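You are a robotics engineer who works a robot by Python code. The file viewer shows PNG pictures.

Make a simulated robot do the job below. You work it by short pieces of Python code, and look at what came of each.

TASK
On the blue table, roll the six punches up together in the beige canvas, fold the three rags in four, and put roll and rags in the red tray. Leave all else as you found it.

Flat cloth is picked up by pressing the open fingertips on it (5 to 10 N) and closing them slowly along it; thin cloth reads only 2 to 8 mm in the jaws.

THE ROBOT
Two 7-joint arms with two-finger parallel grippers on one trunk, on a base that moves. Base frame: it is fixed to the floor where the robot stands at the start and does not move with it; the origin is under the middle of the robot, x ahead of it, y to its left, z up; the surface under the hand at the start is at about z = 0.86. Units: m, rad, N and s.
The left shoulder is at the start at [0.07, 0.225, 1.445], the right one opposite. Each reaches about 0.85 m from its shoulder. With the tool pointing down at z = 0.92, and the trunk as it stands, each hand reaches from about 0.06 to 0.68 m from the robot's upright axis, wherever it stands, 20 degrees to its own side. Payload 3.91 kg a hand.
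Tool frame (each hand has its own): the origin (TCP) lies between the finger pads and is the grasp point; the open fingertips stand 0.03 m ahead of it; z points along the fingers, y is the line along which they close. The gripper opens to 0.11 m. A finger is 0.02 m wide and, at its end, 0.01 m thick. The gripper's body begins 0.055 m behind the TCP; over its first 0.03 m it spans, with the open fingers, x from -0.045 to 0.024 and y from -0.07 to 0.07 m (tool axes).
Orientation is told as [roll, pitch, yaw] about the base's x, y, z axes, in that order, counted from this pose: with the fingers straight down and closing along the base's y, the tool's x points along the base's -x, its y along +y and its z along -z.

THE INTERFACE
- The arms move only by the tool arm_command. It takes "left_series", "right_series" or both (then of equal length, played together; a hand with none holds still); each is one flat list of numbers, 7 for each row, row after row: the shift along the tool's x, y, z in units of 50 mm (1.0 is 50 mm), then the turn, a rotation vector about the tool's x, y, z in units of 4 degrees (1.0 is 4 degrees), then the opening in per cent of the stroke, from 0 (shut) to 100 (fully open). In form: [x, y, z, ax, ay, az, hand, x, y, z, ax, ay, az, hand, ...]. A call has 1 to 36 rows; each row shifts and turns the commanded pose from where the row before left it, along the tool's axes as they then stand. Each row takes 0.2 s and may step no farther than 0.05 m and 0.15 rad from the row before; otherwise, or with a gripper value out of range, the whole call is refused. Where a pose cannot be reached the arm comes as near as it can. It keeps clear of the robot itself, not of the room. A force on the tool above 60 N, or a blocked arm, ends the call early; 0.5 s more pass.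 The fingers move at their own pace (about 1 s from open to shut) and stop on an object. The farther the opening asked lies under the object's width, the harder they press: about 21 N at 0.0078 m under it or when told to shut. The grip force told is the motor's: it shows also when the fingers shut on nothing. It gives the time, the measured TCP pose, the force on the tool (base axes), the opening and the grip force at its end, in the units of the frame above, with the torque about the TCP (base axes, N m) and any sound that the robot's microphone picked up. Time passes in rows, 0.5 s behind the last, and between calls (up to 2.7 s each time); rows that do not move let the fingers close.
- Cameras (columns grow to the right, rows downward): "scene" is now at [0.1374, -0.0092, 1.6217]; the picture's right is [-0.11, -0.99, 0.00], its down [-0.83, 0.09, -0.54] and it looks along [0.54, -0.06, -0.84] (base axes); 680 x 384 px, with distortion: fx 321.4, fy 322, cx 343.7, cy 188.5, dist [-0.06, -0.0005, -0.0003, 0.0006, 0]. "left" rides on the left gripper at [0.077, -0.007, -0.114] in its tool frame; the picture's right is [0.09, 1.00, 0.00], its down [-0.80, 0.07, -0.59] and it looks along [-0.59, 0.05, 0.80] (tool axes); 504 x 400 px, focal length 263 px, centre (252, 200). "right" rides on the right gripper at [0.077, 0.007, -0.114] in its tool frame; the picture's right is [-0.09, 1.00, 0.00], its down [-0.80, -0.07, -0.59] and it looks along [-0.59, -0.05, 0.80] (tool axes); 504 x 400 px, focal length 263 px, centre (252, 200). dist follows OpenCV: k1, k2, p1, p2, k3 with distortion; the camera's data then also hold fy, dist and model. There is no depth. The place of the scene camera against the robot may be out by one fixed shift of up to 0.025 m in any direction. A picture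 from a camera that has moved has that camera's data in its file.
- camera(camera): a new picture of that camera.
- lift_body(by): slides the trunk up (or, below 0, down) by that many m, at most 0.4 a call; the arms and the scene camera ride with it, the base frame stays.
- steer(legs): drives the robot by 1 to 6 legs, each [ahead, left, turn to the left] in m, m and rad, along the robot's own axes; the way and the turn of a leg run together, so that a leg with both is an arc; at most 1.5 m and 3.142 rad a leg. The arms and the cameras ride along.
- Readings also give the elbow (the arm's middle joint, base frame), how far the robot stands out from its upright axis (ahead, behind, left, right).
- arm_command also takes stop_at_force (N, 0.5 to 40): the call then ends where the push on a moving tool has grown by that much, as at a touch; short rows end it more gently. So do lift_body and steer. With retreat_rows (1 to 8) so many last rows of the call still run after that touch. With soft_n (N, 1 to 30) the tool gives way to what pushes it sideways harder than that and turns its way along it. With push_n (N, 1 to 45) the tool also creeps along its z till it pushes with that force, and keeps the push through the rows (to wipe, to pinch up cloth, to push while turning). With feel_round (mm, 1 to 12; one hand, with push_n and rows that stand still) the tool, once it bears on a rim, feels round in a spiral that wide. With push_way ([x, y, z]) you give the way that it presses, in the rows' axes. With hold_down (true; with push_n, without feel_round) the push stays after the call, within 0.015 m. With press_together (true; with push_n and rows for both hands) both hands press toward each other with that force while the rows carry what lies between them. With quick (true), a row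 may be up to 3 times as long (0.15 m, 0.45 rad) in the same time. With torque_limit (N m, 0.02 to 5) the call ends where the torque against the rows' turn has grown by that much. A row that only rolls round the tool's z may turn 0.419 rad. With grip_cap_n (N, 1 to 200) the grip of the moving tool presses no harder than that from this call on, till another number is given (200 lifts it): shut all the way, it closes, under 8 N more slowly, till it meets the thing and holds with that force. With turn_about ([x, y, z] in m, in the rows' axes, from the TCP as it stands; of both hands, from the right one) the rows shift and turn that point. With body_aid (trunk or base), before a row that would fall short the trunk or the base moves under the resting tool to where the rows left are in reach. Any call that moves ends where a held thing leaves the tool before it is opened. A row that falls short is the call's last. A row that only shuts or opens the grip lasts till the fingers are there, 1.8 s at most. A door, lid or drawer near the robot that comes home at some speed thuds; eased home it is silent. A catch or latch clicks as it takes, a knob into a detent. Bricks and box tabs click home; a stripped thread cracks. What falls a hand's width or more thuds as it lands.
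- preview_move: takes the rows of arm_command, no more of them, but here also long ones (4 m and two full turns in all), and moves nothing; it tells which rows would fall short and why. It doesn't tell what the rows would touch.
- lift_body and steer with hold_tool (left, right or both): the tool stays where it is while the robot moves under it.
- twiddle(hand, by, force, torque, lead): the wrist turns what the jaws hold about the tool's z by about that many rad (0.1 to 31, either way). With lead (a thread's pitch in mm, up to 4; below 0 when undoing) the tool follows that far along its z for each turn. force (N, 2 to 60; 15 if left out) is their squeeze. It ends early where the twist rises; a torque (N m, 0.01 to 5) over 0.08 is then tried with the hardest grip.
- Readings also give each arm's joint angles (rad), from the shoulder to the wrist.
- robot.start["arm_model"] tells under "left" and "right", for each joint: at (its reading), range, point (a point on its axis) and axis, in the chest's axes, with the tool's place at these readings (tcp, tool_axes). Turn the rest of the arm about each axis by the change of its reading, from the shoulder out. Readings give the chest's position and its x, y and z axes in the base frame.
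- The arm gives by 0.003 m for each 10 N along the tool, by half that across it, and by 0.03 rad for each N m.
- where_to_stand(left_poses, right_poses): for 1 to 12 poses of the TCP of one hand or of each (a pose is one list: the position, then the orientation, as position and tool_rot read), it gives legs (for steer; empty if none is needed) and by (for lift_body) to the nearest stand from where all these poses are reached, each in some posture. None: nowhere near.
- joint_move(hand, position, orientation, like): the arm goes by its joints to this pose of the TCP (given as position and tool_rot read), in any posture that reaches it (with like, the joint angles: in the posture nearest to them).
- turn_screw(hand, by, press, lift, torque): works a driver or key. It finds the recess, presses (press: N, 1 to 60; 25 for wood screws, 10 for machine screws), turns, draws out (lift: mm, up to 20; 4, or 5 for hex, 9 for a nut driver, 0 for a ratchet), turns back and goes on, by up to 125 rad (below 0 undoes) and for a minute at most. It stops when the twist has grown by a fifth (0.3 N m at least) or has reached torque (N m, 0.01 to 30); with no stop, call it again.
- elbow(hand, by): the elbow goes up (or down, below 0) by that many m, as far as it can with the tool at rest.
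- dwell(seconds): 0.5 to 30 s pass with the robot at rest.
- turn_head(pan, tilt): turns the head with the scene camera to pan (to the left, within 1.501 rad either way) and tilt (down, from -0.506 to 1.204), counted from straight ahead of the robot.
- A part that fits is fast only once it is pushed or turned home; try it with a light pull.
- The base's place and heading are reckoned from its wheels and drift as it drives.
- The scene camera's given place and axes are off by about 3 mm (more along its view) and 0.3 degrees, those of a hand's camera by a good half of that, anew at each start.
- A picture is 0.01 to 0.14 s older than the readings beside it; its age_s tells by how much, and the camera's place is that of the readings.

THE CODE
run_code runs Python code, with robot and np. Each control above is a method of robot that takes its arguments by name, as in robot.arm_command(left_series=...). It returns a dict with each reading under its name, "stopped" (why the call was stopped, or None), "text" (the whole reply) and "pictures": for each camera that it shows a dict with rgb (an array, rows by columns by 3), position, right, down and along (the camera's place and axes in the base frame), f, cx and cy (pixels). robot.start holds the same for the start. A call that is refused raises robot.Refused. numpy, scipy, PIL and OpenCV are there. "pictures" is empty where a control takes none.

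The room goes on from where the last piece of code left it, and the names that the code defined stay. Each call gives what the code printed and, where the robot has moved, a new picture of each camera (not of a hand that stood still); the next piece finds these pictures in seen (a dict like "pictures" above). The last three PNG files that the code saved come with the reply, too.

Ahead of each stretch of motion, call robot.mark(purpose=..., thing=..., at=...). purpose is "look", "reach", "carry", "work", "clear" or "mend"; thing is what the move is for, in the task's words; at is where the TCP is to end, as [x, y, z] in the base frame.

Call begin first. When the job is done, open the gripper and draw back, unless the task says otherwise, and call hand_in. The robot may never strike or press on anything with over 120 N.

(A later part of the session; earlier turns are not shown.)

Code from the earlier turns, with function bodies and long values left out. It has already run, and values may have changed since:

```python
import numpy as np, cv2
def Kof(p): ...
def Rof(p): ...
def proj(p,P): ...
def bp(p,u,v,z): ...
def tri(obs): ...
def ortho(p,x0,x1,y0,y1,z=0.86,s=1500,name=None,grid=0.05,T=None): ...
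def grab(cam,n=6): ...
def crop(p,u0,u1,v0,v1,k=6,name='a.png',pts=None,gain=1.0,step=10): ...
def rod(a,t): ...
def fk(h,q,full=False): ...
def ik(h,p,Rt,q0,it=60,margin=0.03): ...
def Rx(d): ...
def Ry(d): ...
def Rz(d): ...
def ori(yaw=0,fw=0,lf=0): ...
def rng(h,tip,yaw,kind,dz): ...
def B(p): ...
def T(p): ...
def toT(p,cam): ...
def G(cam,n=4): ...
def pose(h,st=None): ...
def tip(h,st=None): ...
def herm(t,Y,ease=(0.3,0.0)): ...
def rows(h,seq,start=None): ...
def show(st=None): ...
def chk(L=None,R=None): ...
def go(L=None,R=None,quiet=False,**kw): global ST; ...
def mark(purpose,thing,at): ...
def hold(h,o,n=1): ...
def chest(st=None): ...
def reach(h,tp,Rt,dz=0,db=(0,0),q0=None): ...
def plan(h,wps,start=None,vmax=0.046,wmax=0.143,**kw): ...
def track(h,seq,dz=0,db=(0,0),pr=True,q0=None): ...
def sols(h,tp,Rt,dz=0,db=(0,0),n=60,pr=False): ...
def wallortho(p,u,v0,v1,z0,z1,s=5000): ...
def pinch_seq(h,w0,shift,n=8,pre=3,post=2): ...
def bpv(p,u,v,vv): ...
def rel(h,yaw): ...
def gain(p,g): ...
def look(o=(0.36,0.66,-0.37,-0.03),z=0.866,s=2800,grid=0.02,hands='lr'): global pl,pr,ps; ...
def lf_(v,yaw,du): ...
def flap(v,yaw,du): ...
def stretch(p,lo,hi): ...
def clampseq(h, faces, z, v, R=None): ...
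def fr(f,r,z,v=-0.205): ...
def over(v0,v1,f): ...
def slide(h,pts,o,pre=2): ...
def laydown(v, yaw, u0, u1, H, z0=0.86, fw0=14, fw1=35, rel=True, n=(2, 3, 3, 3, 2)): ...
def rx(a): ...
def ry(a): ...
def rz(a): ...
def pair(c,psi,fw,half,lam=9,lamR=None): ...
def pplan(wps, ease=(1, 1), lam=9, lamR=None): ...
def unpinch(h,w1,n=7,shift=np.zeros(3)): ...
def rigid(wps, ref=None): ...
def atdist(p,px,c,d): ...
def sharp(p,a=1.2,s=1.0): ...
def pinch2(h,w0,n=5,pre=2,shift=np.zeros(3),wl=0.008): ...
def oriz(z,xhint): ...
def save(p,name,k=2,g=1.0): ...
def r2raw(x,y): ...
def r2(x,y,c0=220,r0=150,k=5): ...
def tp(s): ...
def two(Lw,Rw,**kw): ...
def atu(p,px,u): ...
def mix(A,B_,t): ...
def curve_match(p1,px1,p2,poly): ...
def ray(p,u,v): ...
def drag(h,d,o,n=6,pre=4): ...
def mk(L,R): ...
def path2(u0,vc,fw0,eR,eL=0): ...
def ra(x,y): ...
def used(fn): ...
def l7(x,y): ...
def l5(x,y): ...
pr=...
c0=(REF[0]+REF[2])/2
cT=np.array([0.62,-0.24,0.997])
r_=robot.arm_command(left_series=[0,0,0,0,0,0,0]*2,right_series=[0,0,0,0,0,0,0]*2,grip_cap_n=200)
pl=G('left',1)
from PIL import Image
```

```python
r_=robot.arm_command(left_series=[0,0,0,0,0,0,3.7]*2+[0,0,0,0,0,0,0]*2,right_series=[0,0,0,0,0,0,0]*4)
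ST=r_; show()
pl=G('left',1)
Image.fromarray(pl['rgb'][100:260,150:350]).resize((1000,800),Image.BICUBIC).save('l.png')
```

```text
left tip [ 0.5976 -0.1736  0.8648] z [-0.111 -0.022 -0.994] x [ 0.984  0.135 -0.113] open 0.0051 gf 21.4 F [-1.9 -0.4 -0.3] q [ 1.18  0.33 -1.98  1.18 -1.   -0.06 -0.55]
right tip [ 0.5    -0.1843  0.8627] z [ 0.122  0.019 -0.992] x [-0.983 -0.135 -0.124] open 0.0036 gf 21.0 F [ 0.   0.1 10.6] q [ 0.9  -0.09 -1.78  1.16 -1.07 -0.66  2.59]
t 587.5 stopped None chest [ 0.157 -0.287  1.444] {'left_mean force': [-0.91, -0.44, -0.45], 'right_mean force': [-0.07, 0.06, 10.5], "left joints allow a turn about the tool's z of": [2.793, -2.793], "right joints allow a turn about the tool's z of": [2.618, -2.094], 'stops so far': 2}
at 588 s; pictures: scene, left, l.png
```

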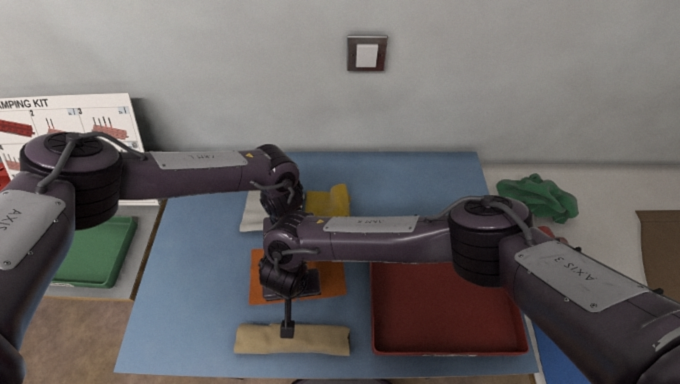

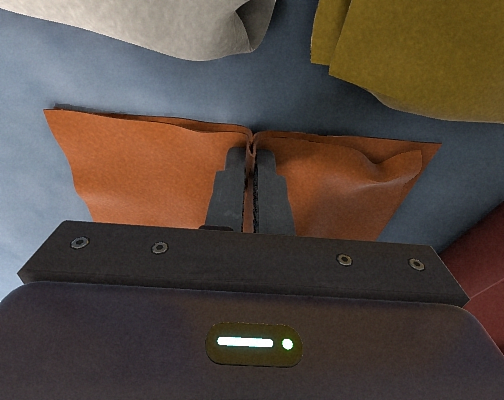

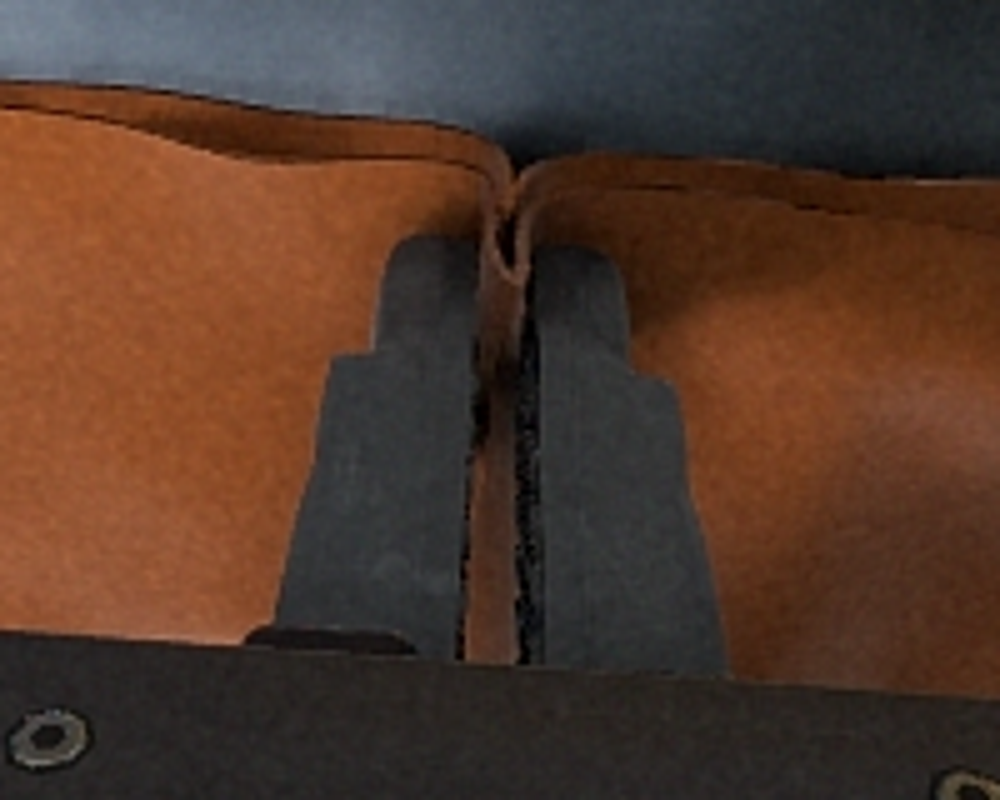

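```python
REF=(tip('left'),pose('left')[1],tip('right'),pose('right')[1]); c0=(REF[0]+REF[2])/2
d_=REF[0]-REF[2]; psi0=np.degrees(np.arctan2(d_[1],d_[0])); D=90-psi0
W1=[(c0+np.array([0,0,.03]),0,0,0,0.0,3,0,0),(c0+np.array([.01,0,.14]),10,0,0,0.0,5,0,0)]
W2=[(np.array([0.585,-0.205,1.005]),45,10,0,0.0,6,0,0),(cT,D,27,0,0.0,7,0,0)]
Lw,Rw=rigid(W1+W2,REF)
sL,sR=two(Lw,Rw)
t=chk(sL,sR)['text']
if 'short' not in t:
    mark('work','orange rag',cT)
    go(sL,sR)
look(o=(0.32,0.93,-0.70,0.2),z=0.86,s=1000,hands='lr')
```

```text
left 21 rows; max step 0.029 m 0.122 rad
right 21 rows; max step 0.029 m 0.122 rad
every row is in reach
left tip [ 0.6179 -0.1904  0.9922] z [ 0.465 -0.108 -0.879] x [ 0.03   0.994 -0.106] open 0.0044 gf 20.5 F [-0.3 -2.  -1.9] q [ 1.08  0.76 -1.68  1.93 -0.79 -0.83  0.81]
right tip [ 0.6213 -0.2896  0.9926] z [ 0.448  0.118 -0.886] x [ 0.08  -0.993 -0.092] open 0.0036 gf 21.1 F [1.4 0.6 1.7] q [ 1.49  0.27 -2.12  1.78 -0.83 -0.64  1.34]
t 592.3 stopped None chest [ 0.158 -0.287  1.444] {"left joints allow a turn about the tool's z of": [4.363, -4.887], "right joints allow a turn about the tool's z of": [4.887, -4.712], 'stops so far': 2}
at 593 s; pictures: scene, right, left, o.png, l.png, r.png
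```

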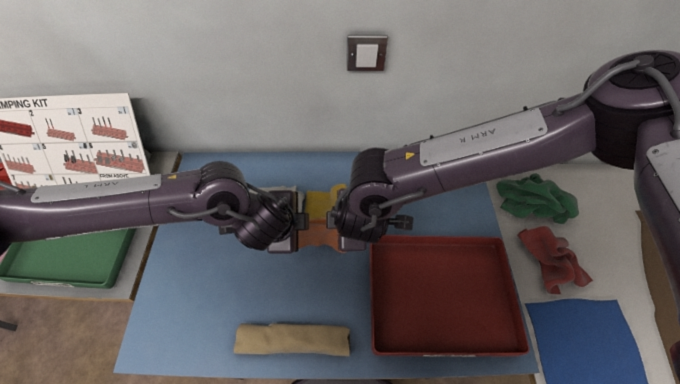

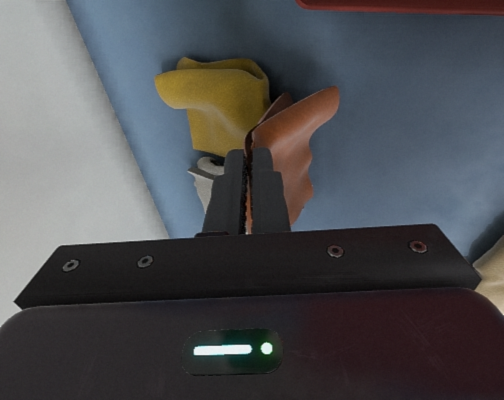

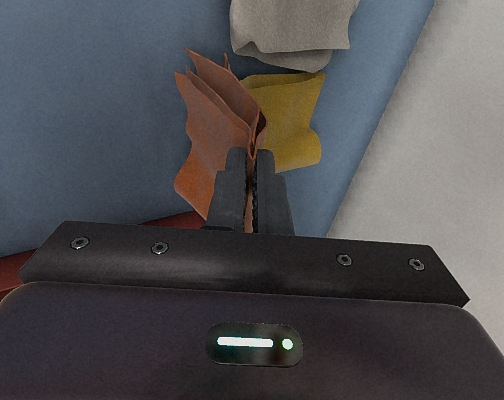

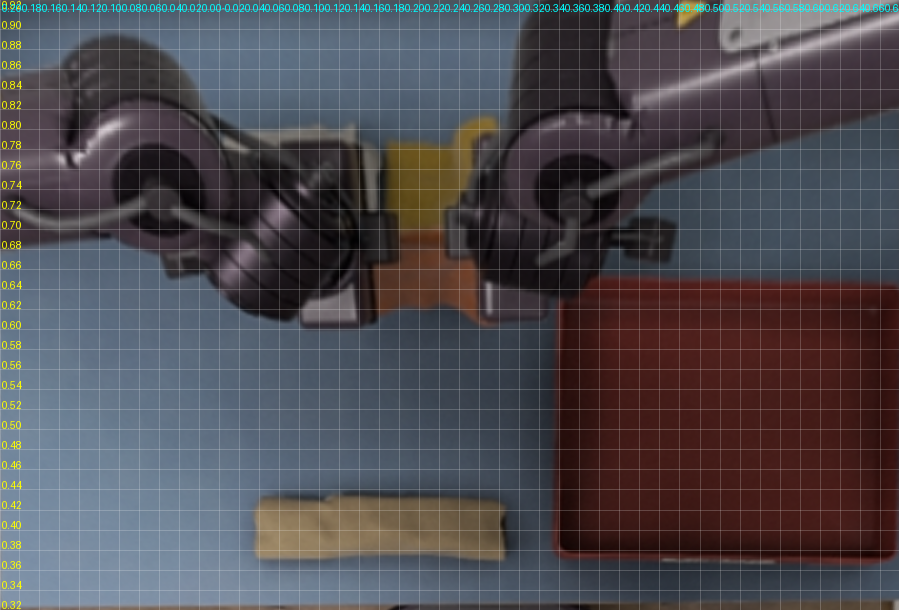

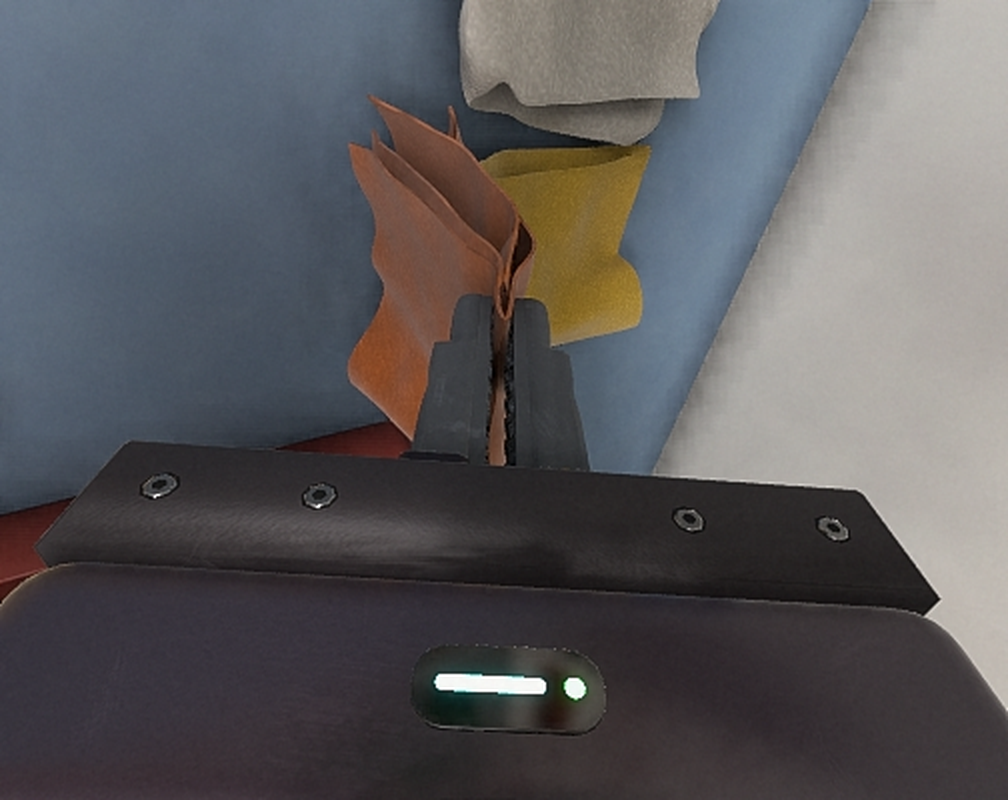

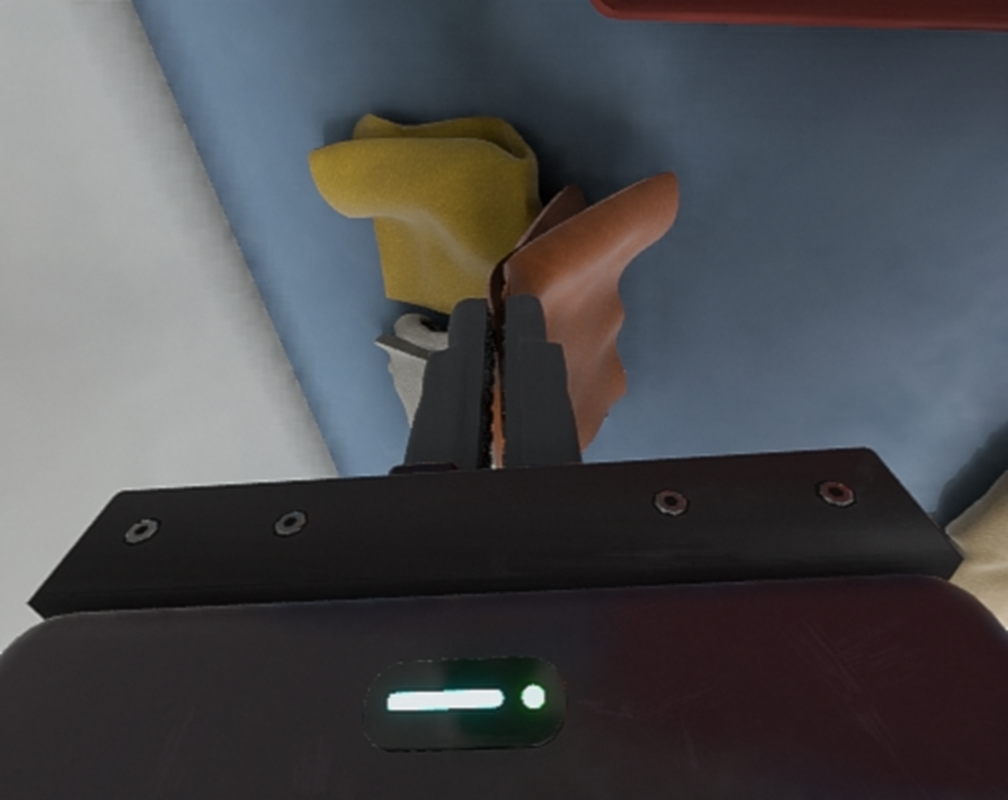

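```python
print(tri([(pl,175,190),(pr,339,88)]))
tl=tip('left')
for nm,(x,y) in dict(a=(175,72),b=(186,66),c=(185,47),d=(225,52)).items():
    print(nm,[np.round(bp(pl,x,y,z),3) for z in (0.87,0.885)])
for nm,(x,y) in dict(a=(339,88),b=(288,93)).items():
    print(nm,[np.round(bp(pr,x,y,z),3) for z in (0.87,0.885)])
```

```text
(array([ 0.59362907, -0.2971734 ,  0.88192373]), [array([ 1.8, -0.2]), array([2.5, 0. ])])
a [array([ 0.605, -0.178,  0.87 ]), array([ 0.602, -0.173,  0.885])]
b [array([ 0.615, -0.173,  0.87 ]), array([ 0.611, -0.168,  0.885])]
c [array([ 0.615, -0.159,  0.87 ]), array([ 0.611, -0.155,  0.885])]
d [array([ 0.651, -0.163,  0.87 ]), array([ 0.644, -0.159,  0.885])]
a [array([ 0.598, -0.293,  0.87 ]), array([ 0.595, -0.298,  0.885])]
b [array([ 0.644, -0.283,  0.87 ]), array([ 0.639, -0.289,  0.885])]
at 593 s; pictures: none, as the robot has not moved
```

```python
lay=[(-.025,.984,29),(-.059,.960,31),(-.09,.926,33),(-.113,.894,35),(-.125,.879,35)]
W3=[(np.array([cT[0]+du,cT[1],z]),D,f,0,0.0,2,0,0) for du,z,f in lay]
Lw,Rw=rigid(W3,REF)
sL,sR=two(Lw,Rw)
t=chk(sL,sR)['text']
if 'short' not in t:
    mark('work','orange rag',(0.495,-0.24,0.879))
    go(sL,sR)
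look(o=(0.32,0.93,-0.70,0.2),z=0.86,s=1000,hands='lr')
```

```text
left 10 rows; max step 0.024 m 0.022 rad
right 10 rows; max step 0.024 m 0.022 rad
every row is in reach
left tip [ 0.4946 -0.1911  0.8799] z [ 0.579 -0.113 -0.808] x [ 0.047  0.993 -0.106] open 0.0044 gf 21.1 F [-1.  -1.5 -0.5] q [ 0.93  0.63 -2.33  1.86  0.47 -1.04  0.19]
right tip [ 0.4949 -0.2893  0.8789] z [ 0.561  0.124 -0.819] x [ 0.092 -0.992 -0.087] open 0.0036 gf 20.8 F [ 0.8 -1.3  0.5] q [ 1.19  0.06 -2.44  1.73 -0.52 -1.09  1.4 ]
t 595.4 stopped None chest [ 0.157 -0.287  1.445] {"left joints allow a turn about the tool's z of": [3.665, -4.712], "right joints allow a turn about the tool's z of": [4.712, -4.712], 'stops so far': 2}
at 595 s; pictures: scene, right, left, o.png, l.png, r.png
```

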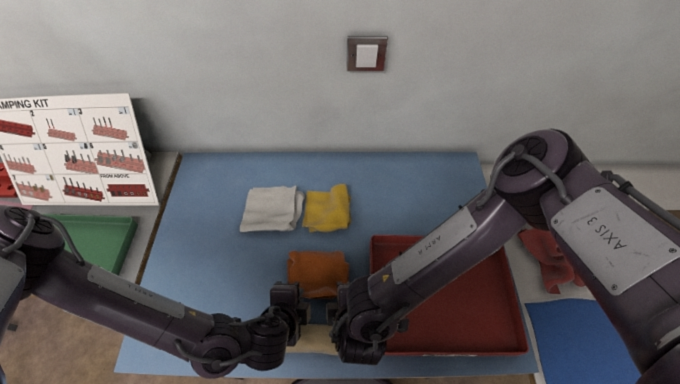

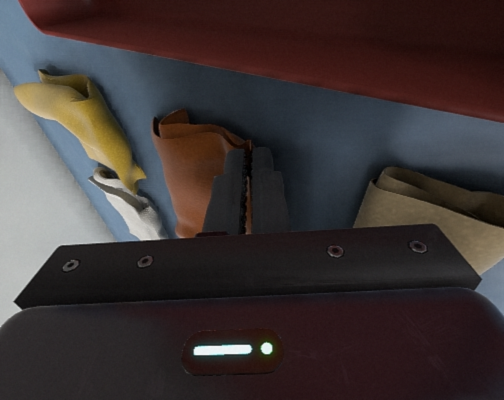

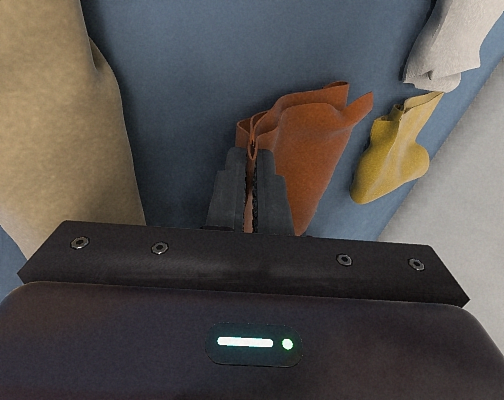

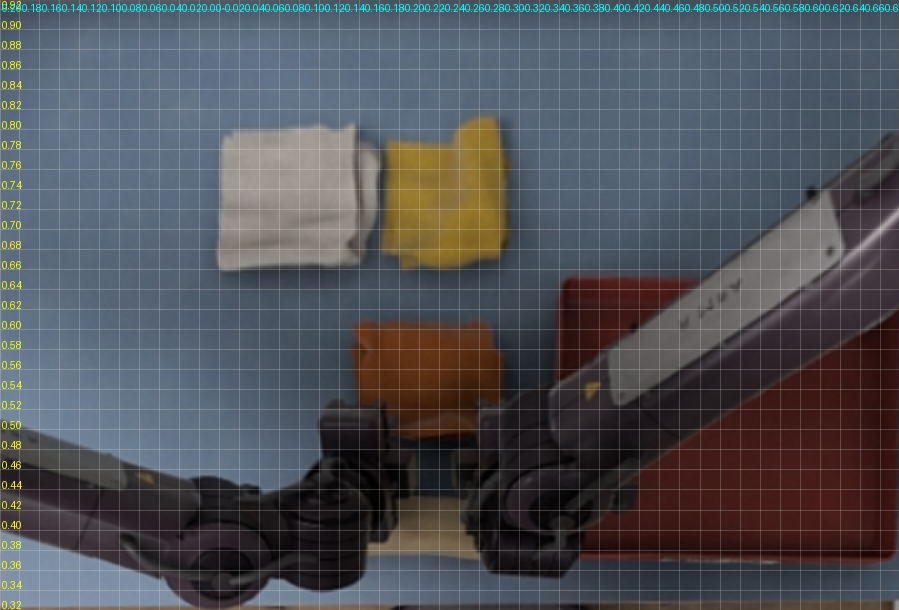

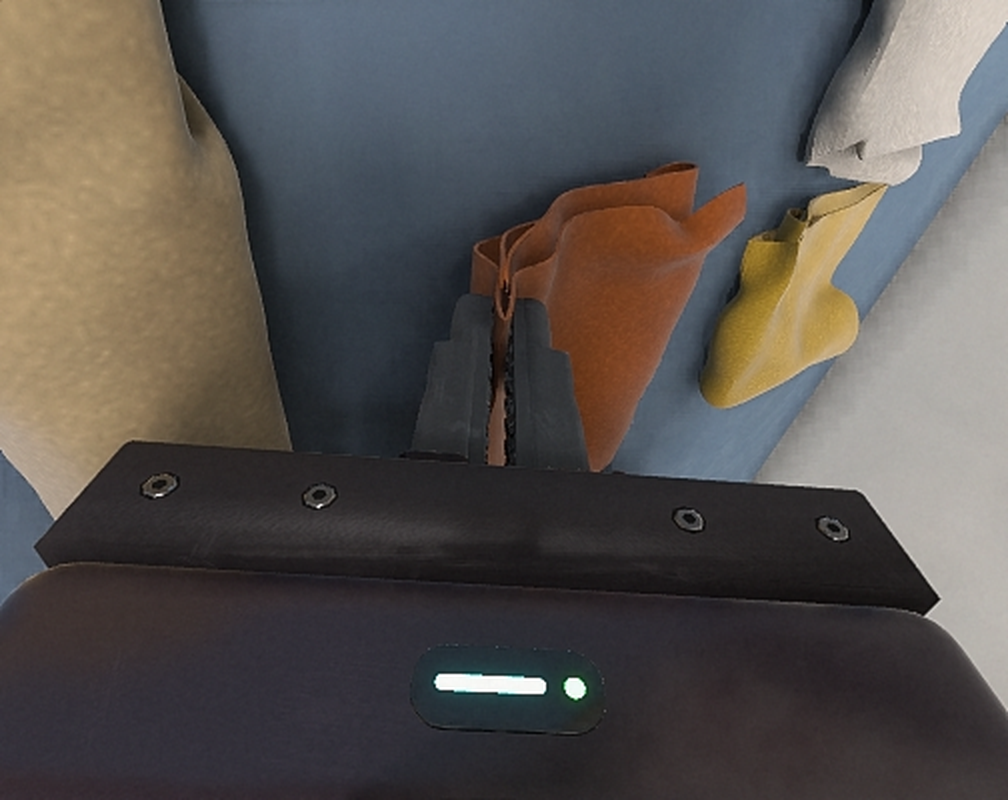

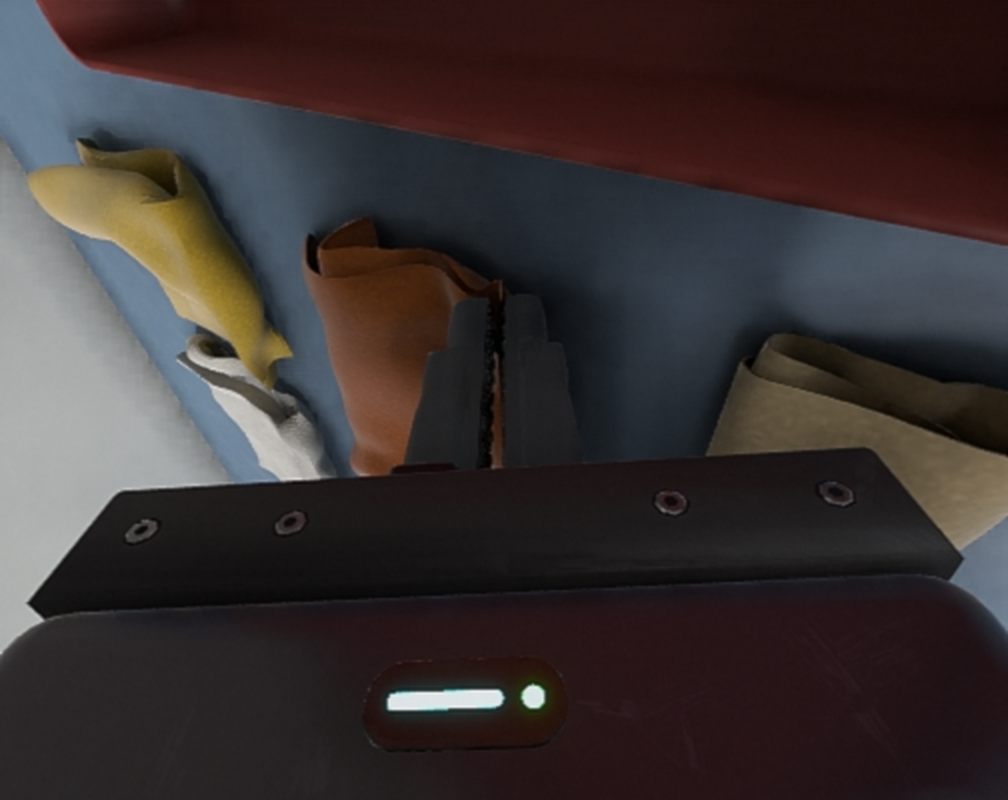

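```python
Image.fromarray(pl['rgb'][60:200,215:395]).resize((1260,980),Image.BICUBIC).save('l.png')
im=Image.fromarray(pr['rgb'][90:245,130:290]).resize((1120,1085),Image.BICUBIC)
import PIL.ImageEnhance as IE
IE.Brightness(im).enhance(1.8).save('r.png')
for nm,(x,y) in dict(a=(348,83),b=(325,87),c=(373,92),d=(237,122)).items():
    print(nm,[np.round(bp(pl,x,y,z),3) for z in (0.862,0.875)])
for nm,(x,y) in dict(a=(153,120),b=(185,109),c=(160,122),d=(250,141)).items():
    print(nm,[np.round(bp(pr,x,y,z),3) for z in (0.862,0.875)])
```

```text
a [array([ 0.592, -0.161,  0.862]), array([ 0.573, -0.155,  0.875])]
b [array([ 0.567, -0.161,  0.862]), array([ 0.55 , -0.155,  0.875])]
c [array([ 0.632, -0.173,  0.862]), array([ 0.608, -0.165,  0.875])]
d [array([ 0.494, -0.174,  0.862]), array([ 0.485, -0.166,  0.875])]
a [array([ 0.611, -0.282,  0.862]), array([ 0.591, -0.293,  0.875])]
b [array([ 0.566, -0.301,  0.862]), array([ 0.55 , -0.31 ,  0.875])]
c [array([ 0.602, -0.282,  0.862]), array([ 0.582, -0.293,  0.875])]
d [array([ 0.508, -0.291,  0.862]), array([ 0.499, -0.3  ,  0.875])]
at 595 s; pictures: l.png, r.png
```

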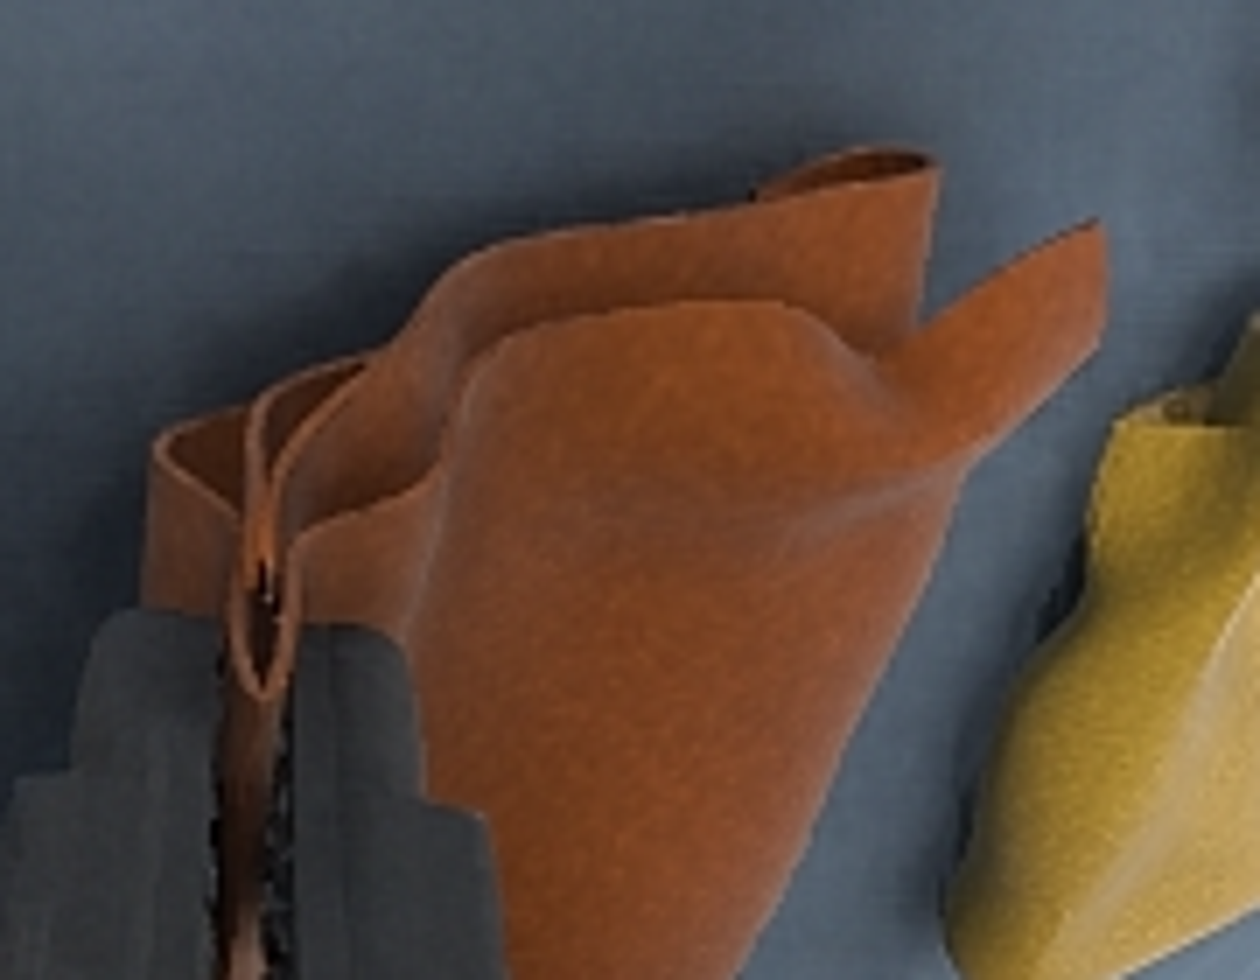

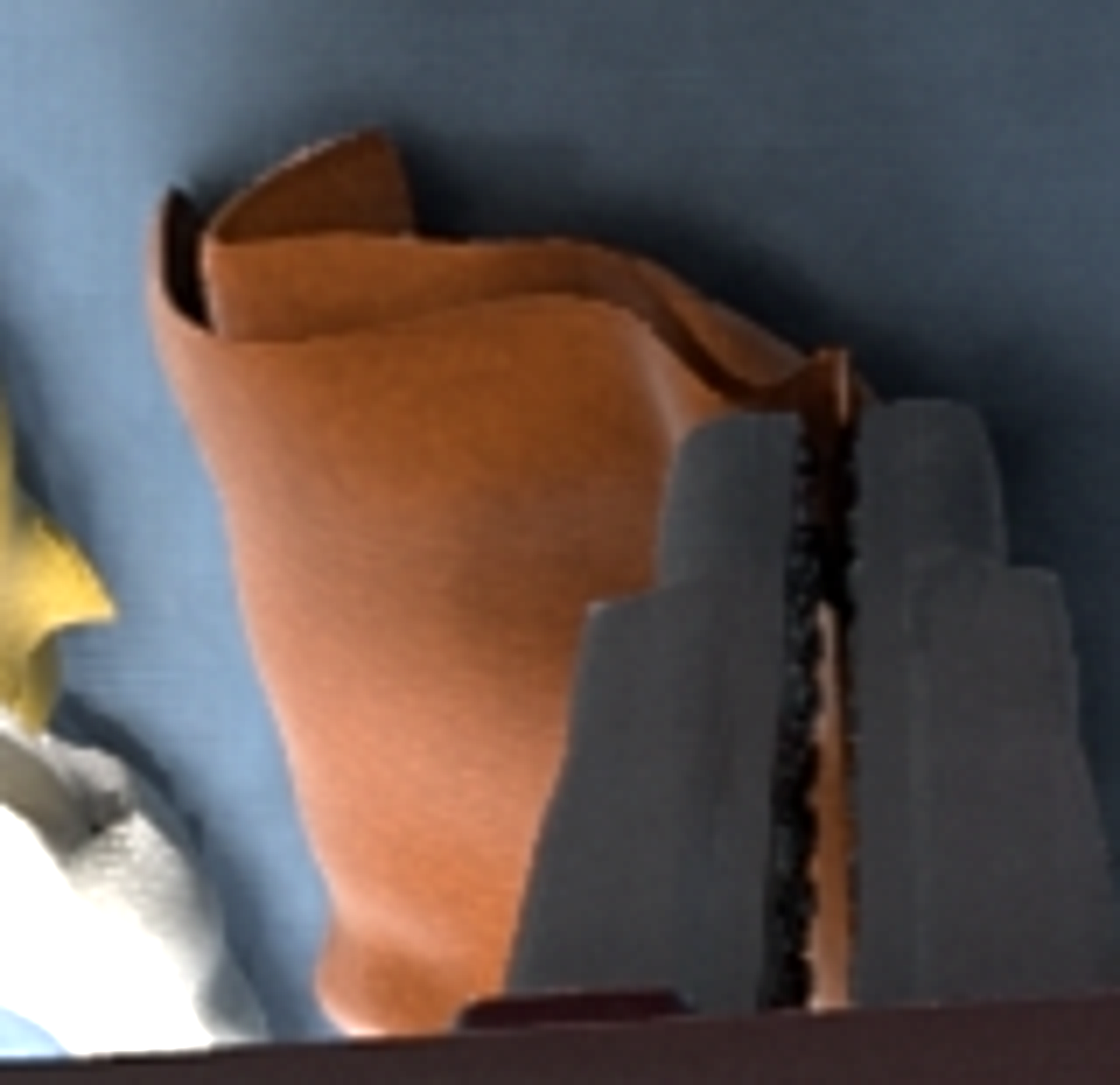

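```python
W=[(np.array([0.50,-0.24,0.94]),D,32,0,0.0,2,0,0),(np.array([0.53,-0.24,0.995]),D,29,0,0.0,2,0,0),(np.array([0.59,-0.24,1.005]),D,27,0,0.0,3,0,0),(np.array([0.625,-0.24,0.998]),D,27,0,0.0,3,0,0)]
Lw,Rw=rigid(W,REF)
sL,sR=two(Lw,Rw)
t=chk(sL,sR)['text']
if 'short' not in t:
    mark('mend','orange rag',(0.625,-0.24,0.998))
    go(sL,sR)
look(o=(0.32,0.93,-0.70,0.2),z=0.86,s=1000,hands='lr')
```

```text
left 10 rows; max step 0.036 m 0.029 rad
right 10 rows; max step 0.036 m 0.028 rad
every row is in reach
left tip [ 0.6245 -0.1896  0.9977] z [ 0.457 -0.116 -0.882] x [ 0.026  0.993 -0.117] open 0.0044 gf 21.3 F [-1.5 -3.2 -2.5] q [ 0.77  0.77 -1.29  1.92 -0.87 -0.9   0.62]
right tip [ 0.6254 -0.2895  0.9969] z [ 0.448  0.127 -0.885] x [ 0.082 -0.992 -0.101] open 0.0036 gf 21.1 F [1.4 1.2 0.8] q [ 1.39  0.35 -1.99  1.77 -0.87 -0.69  1.23]
t 598.6 stopped None chest [ 0.158 -0.287  1.444] {"left joints allow a turn about the tool's z of": [4.363, -4.887], "right joints allow a turn about the tool's z of": [4.887, -4.712], 'stops so far': 2}
at 600 s; pictures: scene, right, left, o.png, l.png, r.png
```

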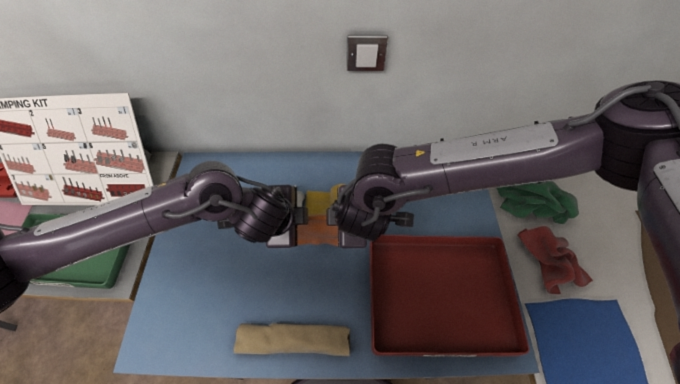

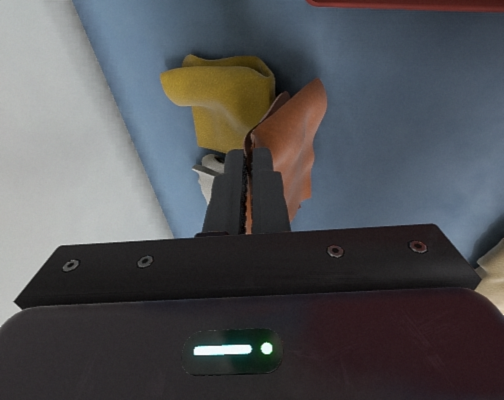

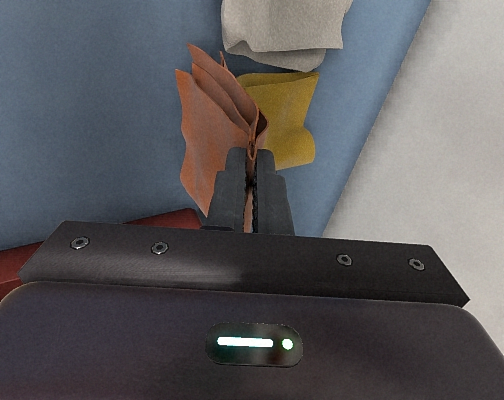

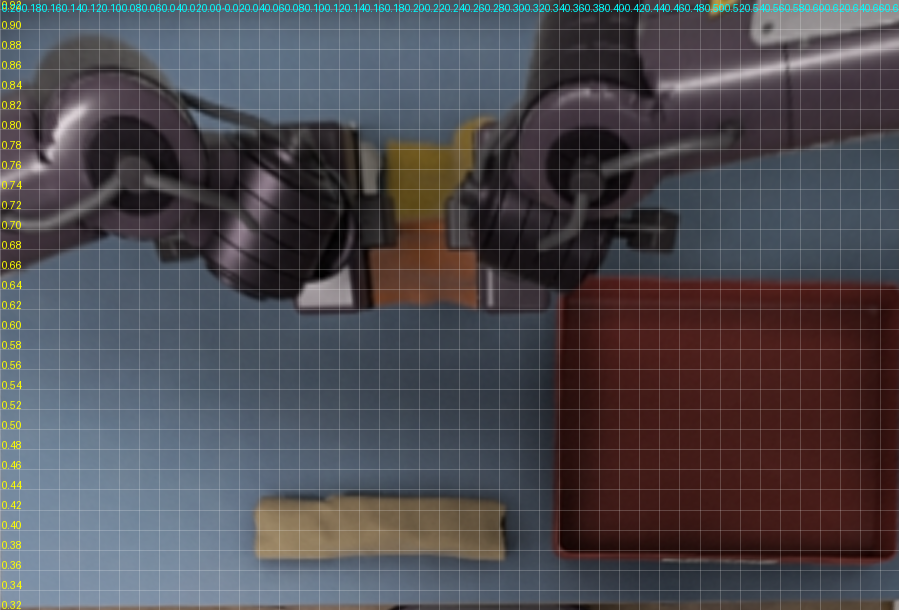

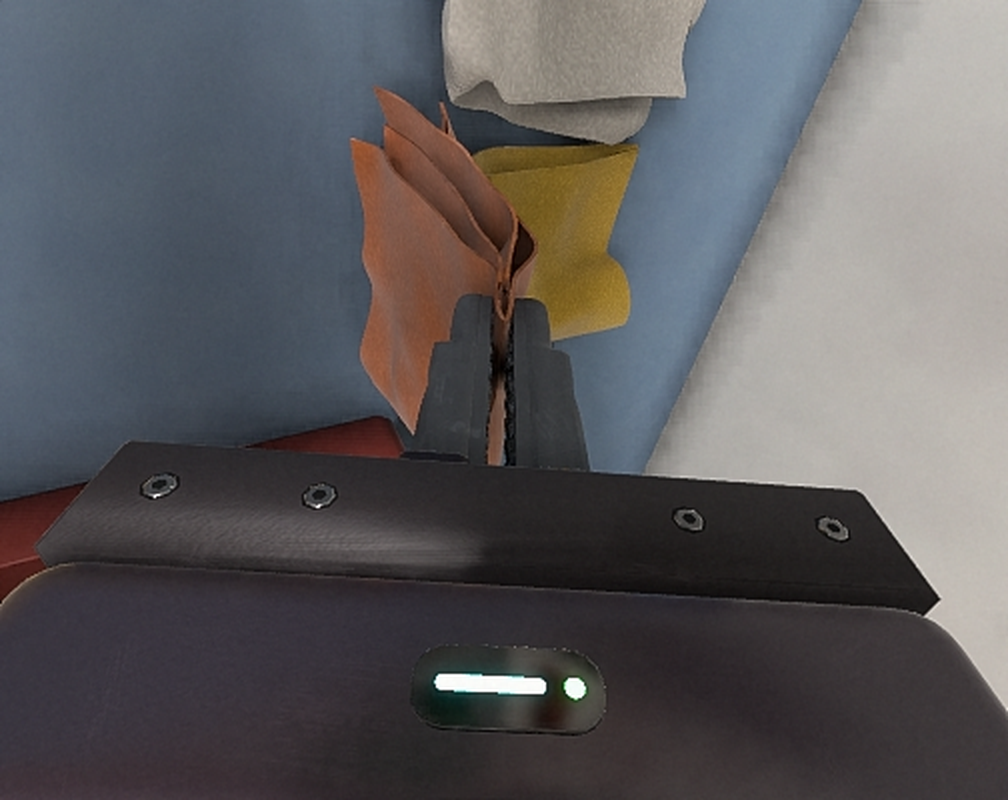

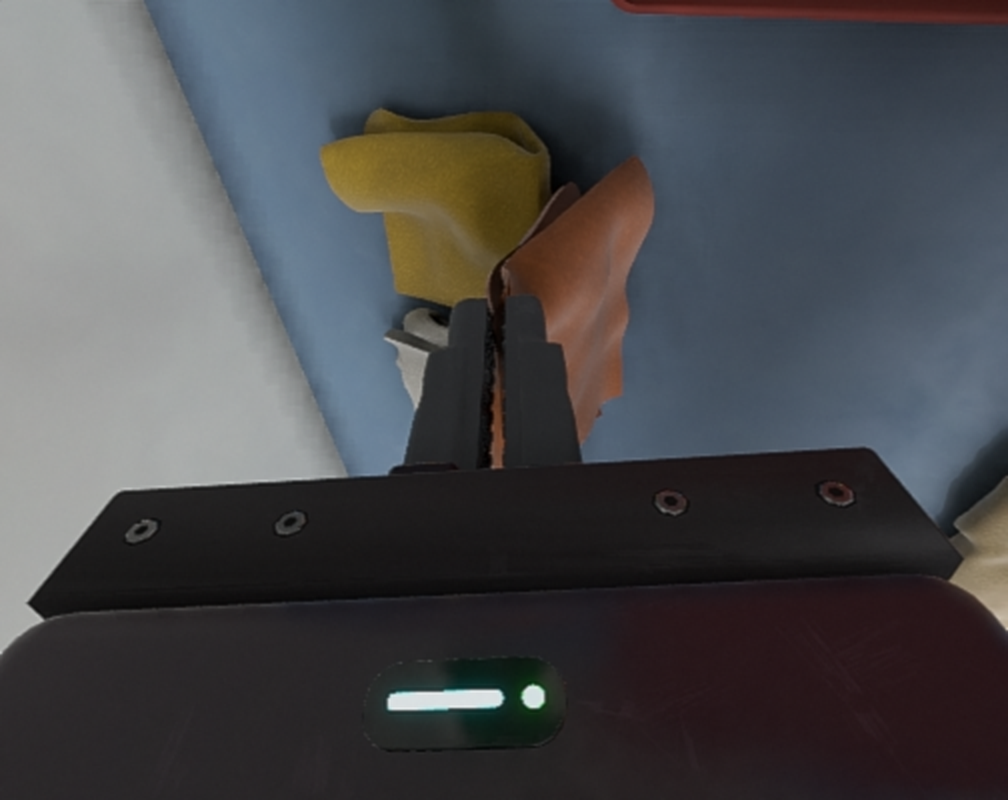

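```python
P=[(0.617,0.972,27,2),(0.575,0.966,28,2),(0.535,0.952,30,2),(0.503,0.929,32,2),(0.482,0.90,34,2),(0.47,0.879,35,2)]
W=[(np.array([u,-0.24,z]),D,f,0,0.0,n,0,0) for u,z,f,n in P]
Lw,Rw=rigid(W,REF)
sL,sR=two(Lw,Rw)
t=chk(sL,sR)['text']
for h,s in (('left',sL),('right',sR)): print(np.array(track(h,s,pr=False))[:,5].min())
if 'short' not in t:
    mark('work','orange rag',(0.47,-0.24,0.879))
    go(sL,sR)
look(o=(0.32,0.93,-0.70,0.2),z=0.86,s=1000,hands='lr')
```

```text
left 12 rows; max step 0.025 m 0.019 rad
right 12 rows; max step 0.025 m 0.019 rad
every row is in reach
-1.0653309927310735
-1.17473974793099
left tip [ 0.4702 -0.1908  0.8802] z [ 0.578 -0.112 -0.809] x [ 0.042  0.993 -0.108] open 0.0044 gf 21.1 F [-1.  -0.8 -0.7] q [ 0.76  0.68 -2.23  1.88  0.69 -1.03 -0.1 ]
right tip [ 0.4699 -0.2891  0.8786] z [ 0.562  0.122 -0.818] x [ 0.09  -0.992 -0.086] open 0.0036 gf 20.9 F [ 2.3 -0.7  0.3] q [ 1.13  0.1  -2.4   1.76 -0.5  -1.18  1.33]
t 602.4 stopped None chest [ 0.156 -0.287  1.444] {"left joints allow a turn about the tool's z of": [3.491, -4.712], "right joints allow a turn about the tool's z of": [4.712, -4.887], 'stops so far': 2}
at 602 s; pictures: scene, right, left, o.png, l.png, r.png
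```

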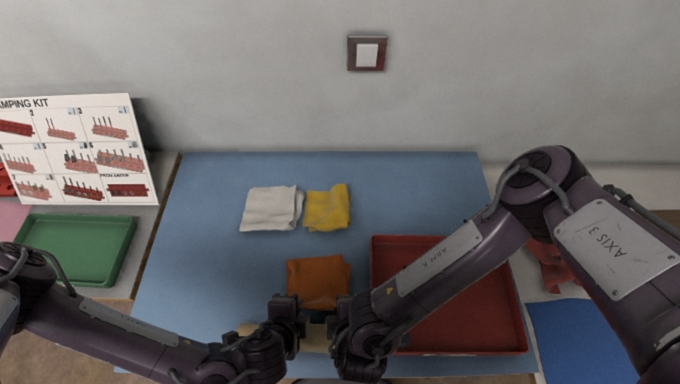

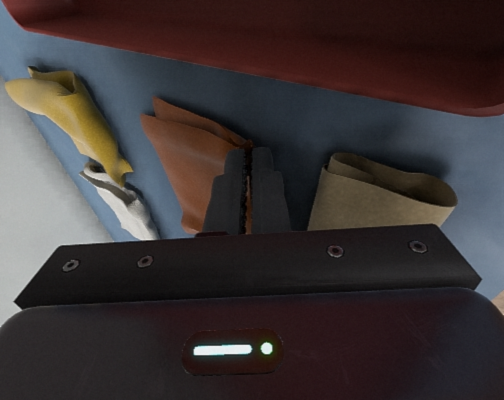

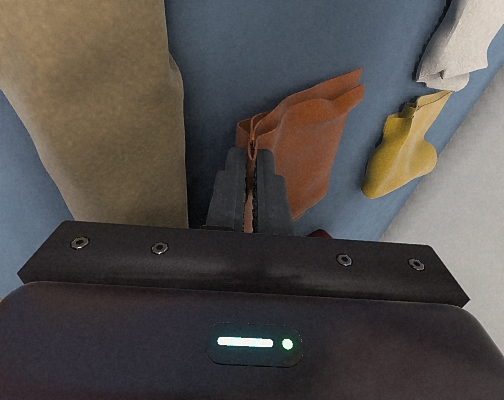

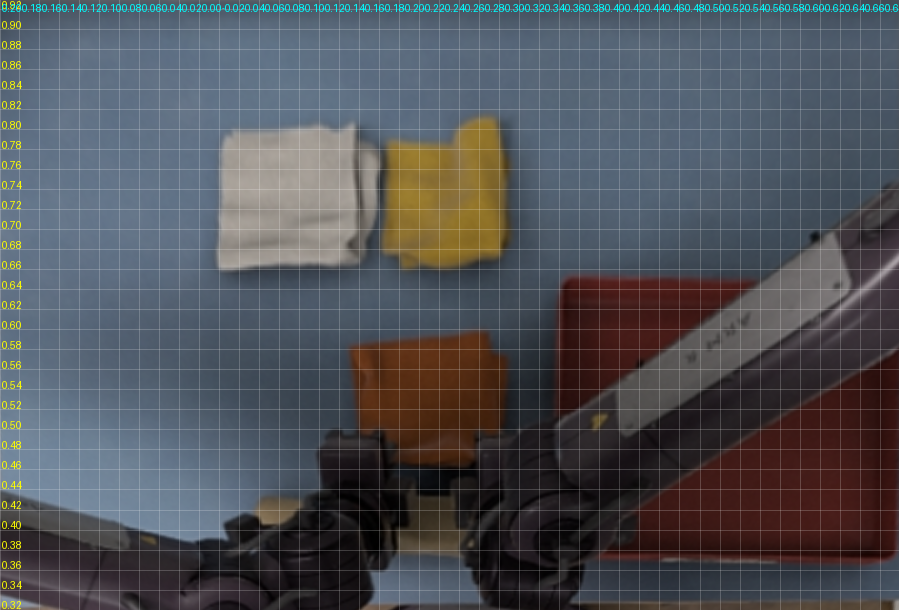

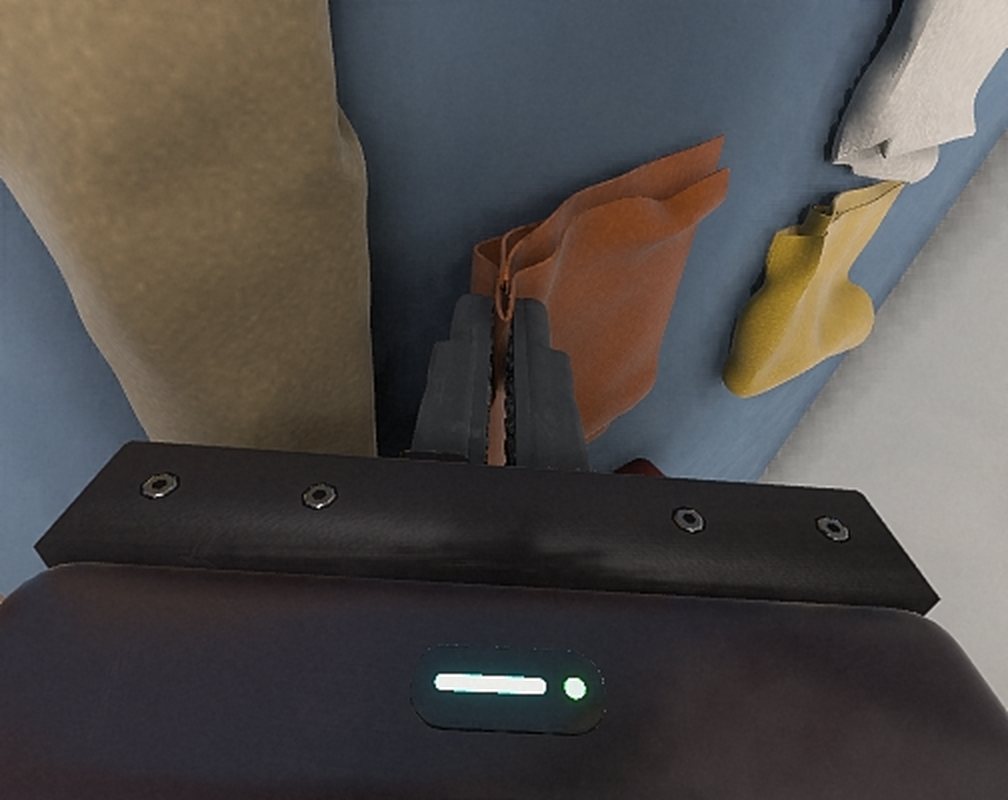

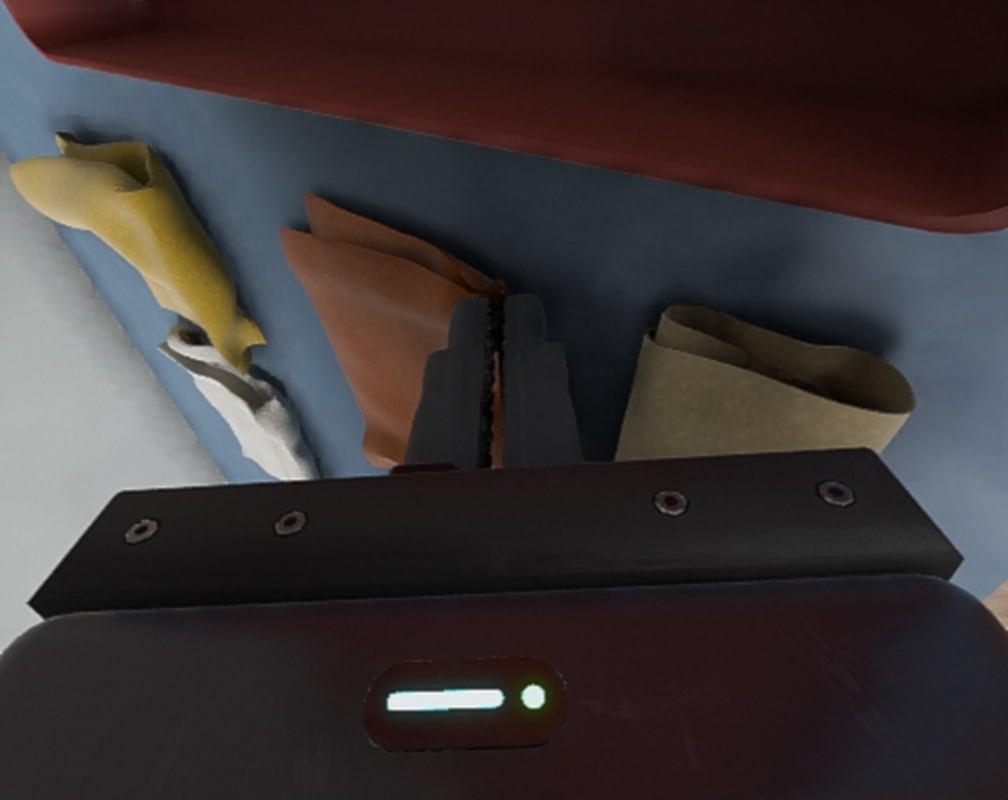

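```python
ps=G('scene',3)
ortho(ps,0.33,0.69,-0.72,-0.30,z=0.90,s=2400,name='o.png') if False else None
import inspect
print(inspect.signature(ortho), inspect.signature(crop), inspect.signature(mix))
tl,Rl=tip('left'),pose('left')[1]; tr_,Rr=tip('right'),pose('right')[1]
Rw=[(tr_,Rr,0.02,2),(tr_+np.array([-.010,0,.016]),Rr,0.02,2),(tr_+np.array([-.025,0.0,.06]),Rr,0.03,2),
    (np.array([0.402,-0.19,0.935]),ori(90,5,3),0.072,6),(np.array([0.402,-0.19,0.863]),ori(90,0,0),0.072,3),
    (np.array([0.402,-0.19,0.95]),ori(90,0,0),0.0,3),(np.array([0.39,-0.52,0.94]),ori(90,-20,0),0.0,8),(np.array([0.44,-0.52,0.875]),ori(90,-25,0),0.0,4),(np.array([0.44,-0.52,0.868]),ori(90,-4,0),0.0,4)]
sR=plan('right',Rw)
tr=np.array(track('right',sR,pr=False)); print(np.round(tr[::2],2))
t=chk(None,sR)['text']
```

```text
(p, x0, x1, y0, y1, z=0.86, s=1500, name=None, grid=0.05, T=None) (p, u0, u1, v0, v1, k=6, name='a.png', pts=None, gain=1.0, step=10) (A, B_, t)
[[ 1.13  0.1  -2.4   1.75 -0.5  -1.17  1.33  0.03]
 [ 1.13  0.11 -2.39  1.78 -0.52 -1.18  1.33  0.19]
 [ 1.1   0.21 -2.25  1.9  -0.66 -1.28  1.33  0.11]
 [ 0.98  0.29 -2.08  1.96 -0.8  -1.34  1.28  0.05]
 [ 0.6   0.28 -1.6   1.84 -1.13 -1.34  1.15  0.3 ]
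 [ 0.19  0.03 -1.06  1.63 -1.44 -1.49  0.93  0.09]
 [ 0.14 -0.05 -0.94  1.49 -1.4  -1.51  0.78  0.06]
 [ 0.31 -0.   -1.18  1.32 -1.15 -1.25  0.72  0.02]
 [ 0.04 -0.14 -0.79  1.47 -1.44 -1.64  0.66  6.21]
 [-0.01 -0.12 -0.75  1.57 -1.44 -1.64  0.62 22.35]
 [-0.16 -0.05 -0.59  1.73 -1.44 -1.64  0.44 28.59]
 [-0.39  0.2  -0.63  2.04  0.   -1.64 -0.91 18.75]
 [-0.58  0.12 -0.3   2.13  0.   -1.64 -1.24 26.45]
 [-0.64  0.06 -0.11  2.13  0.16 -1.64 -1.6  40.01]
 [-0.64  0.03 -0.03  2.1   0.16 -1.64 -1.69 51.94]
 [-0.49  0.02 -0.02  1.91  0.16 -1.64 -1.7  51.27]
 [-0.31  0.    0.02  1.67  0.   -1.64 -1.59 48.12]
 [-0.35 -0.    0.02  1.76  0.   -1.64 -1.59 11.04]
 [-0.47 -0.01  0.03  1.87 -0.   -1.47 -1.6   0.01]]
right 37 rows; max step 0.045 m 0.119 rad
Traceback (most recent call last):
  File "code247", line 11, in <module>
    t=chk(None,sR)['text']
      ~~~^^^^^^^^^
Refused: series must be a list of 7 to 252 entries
at 602 s; pictures: none, as the robot has not moved
```

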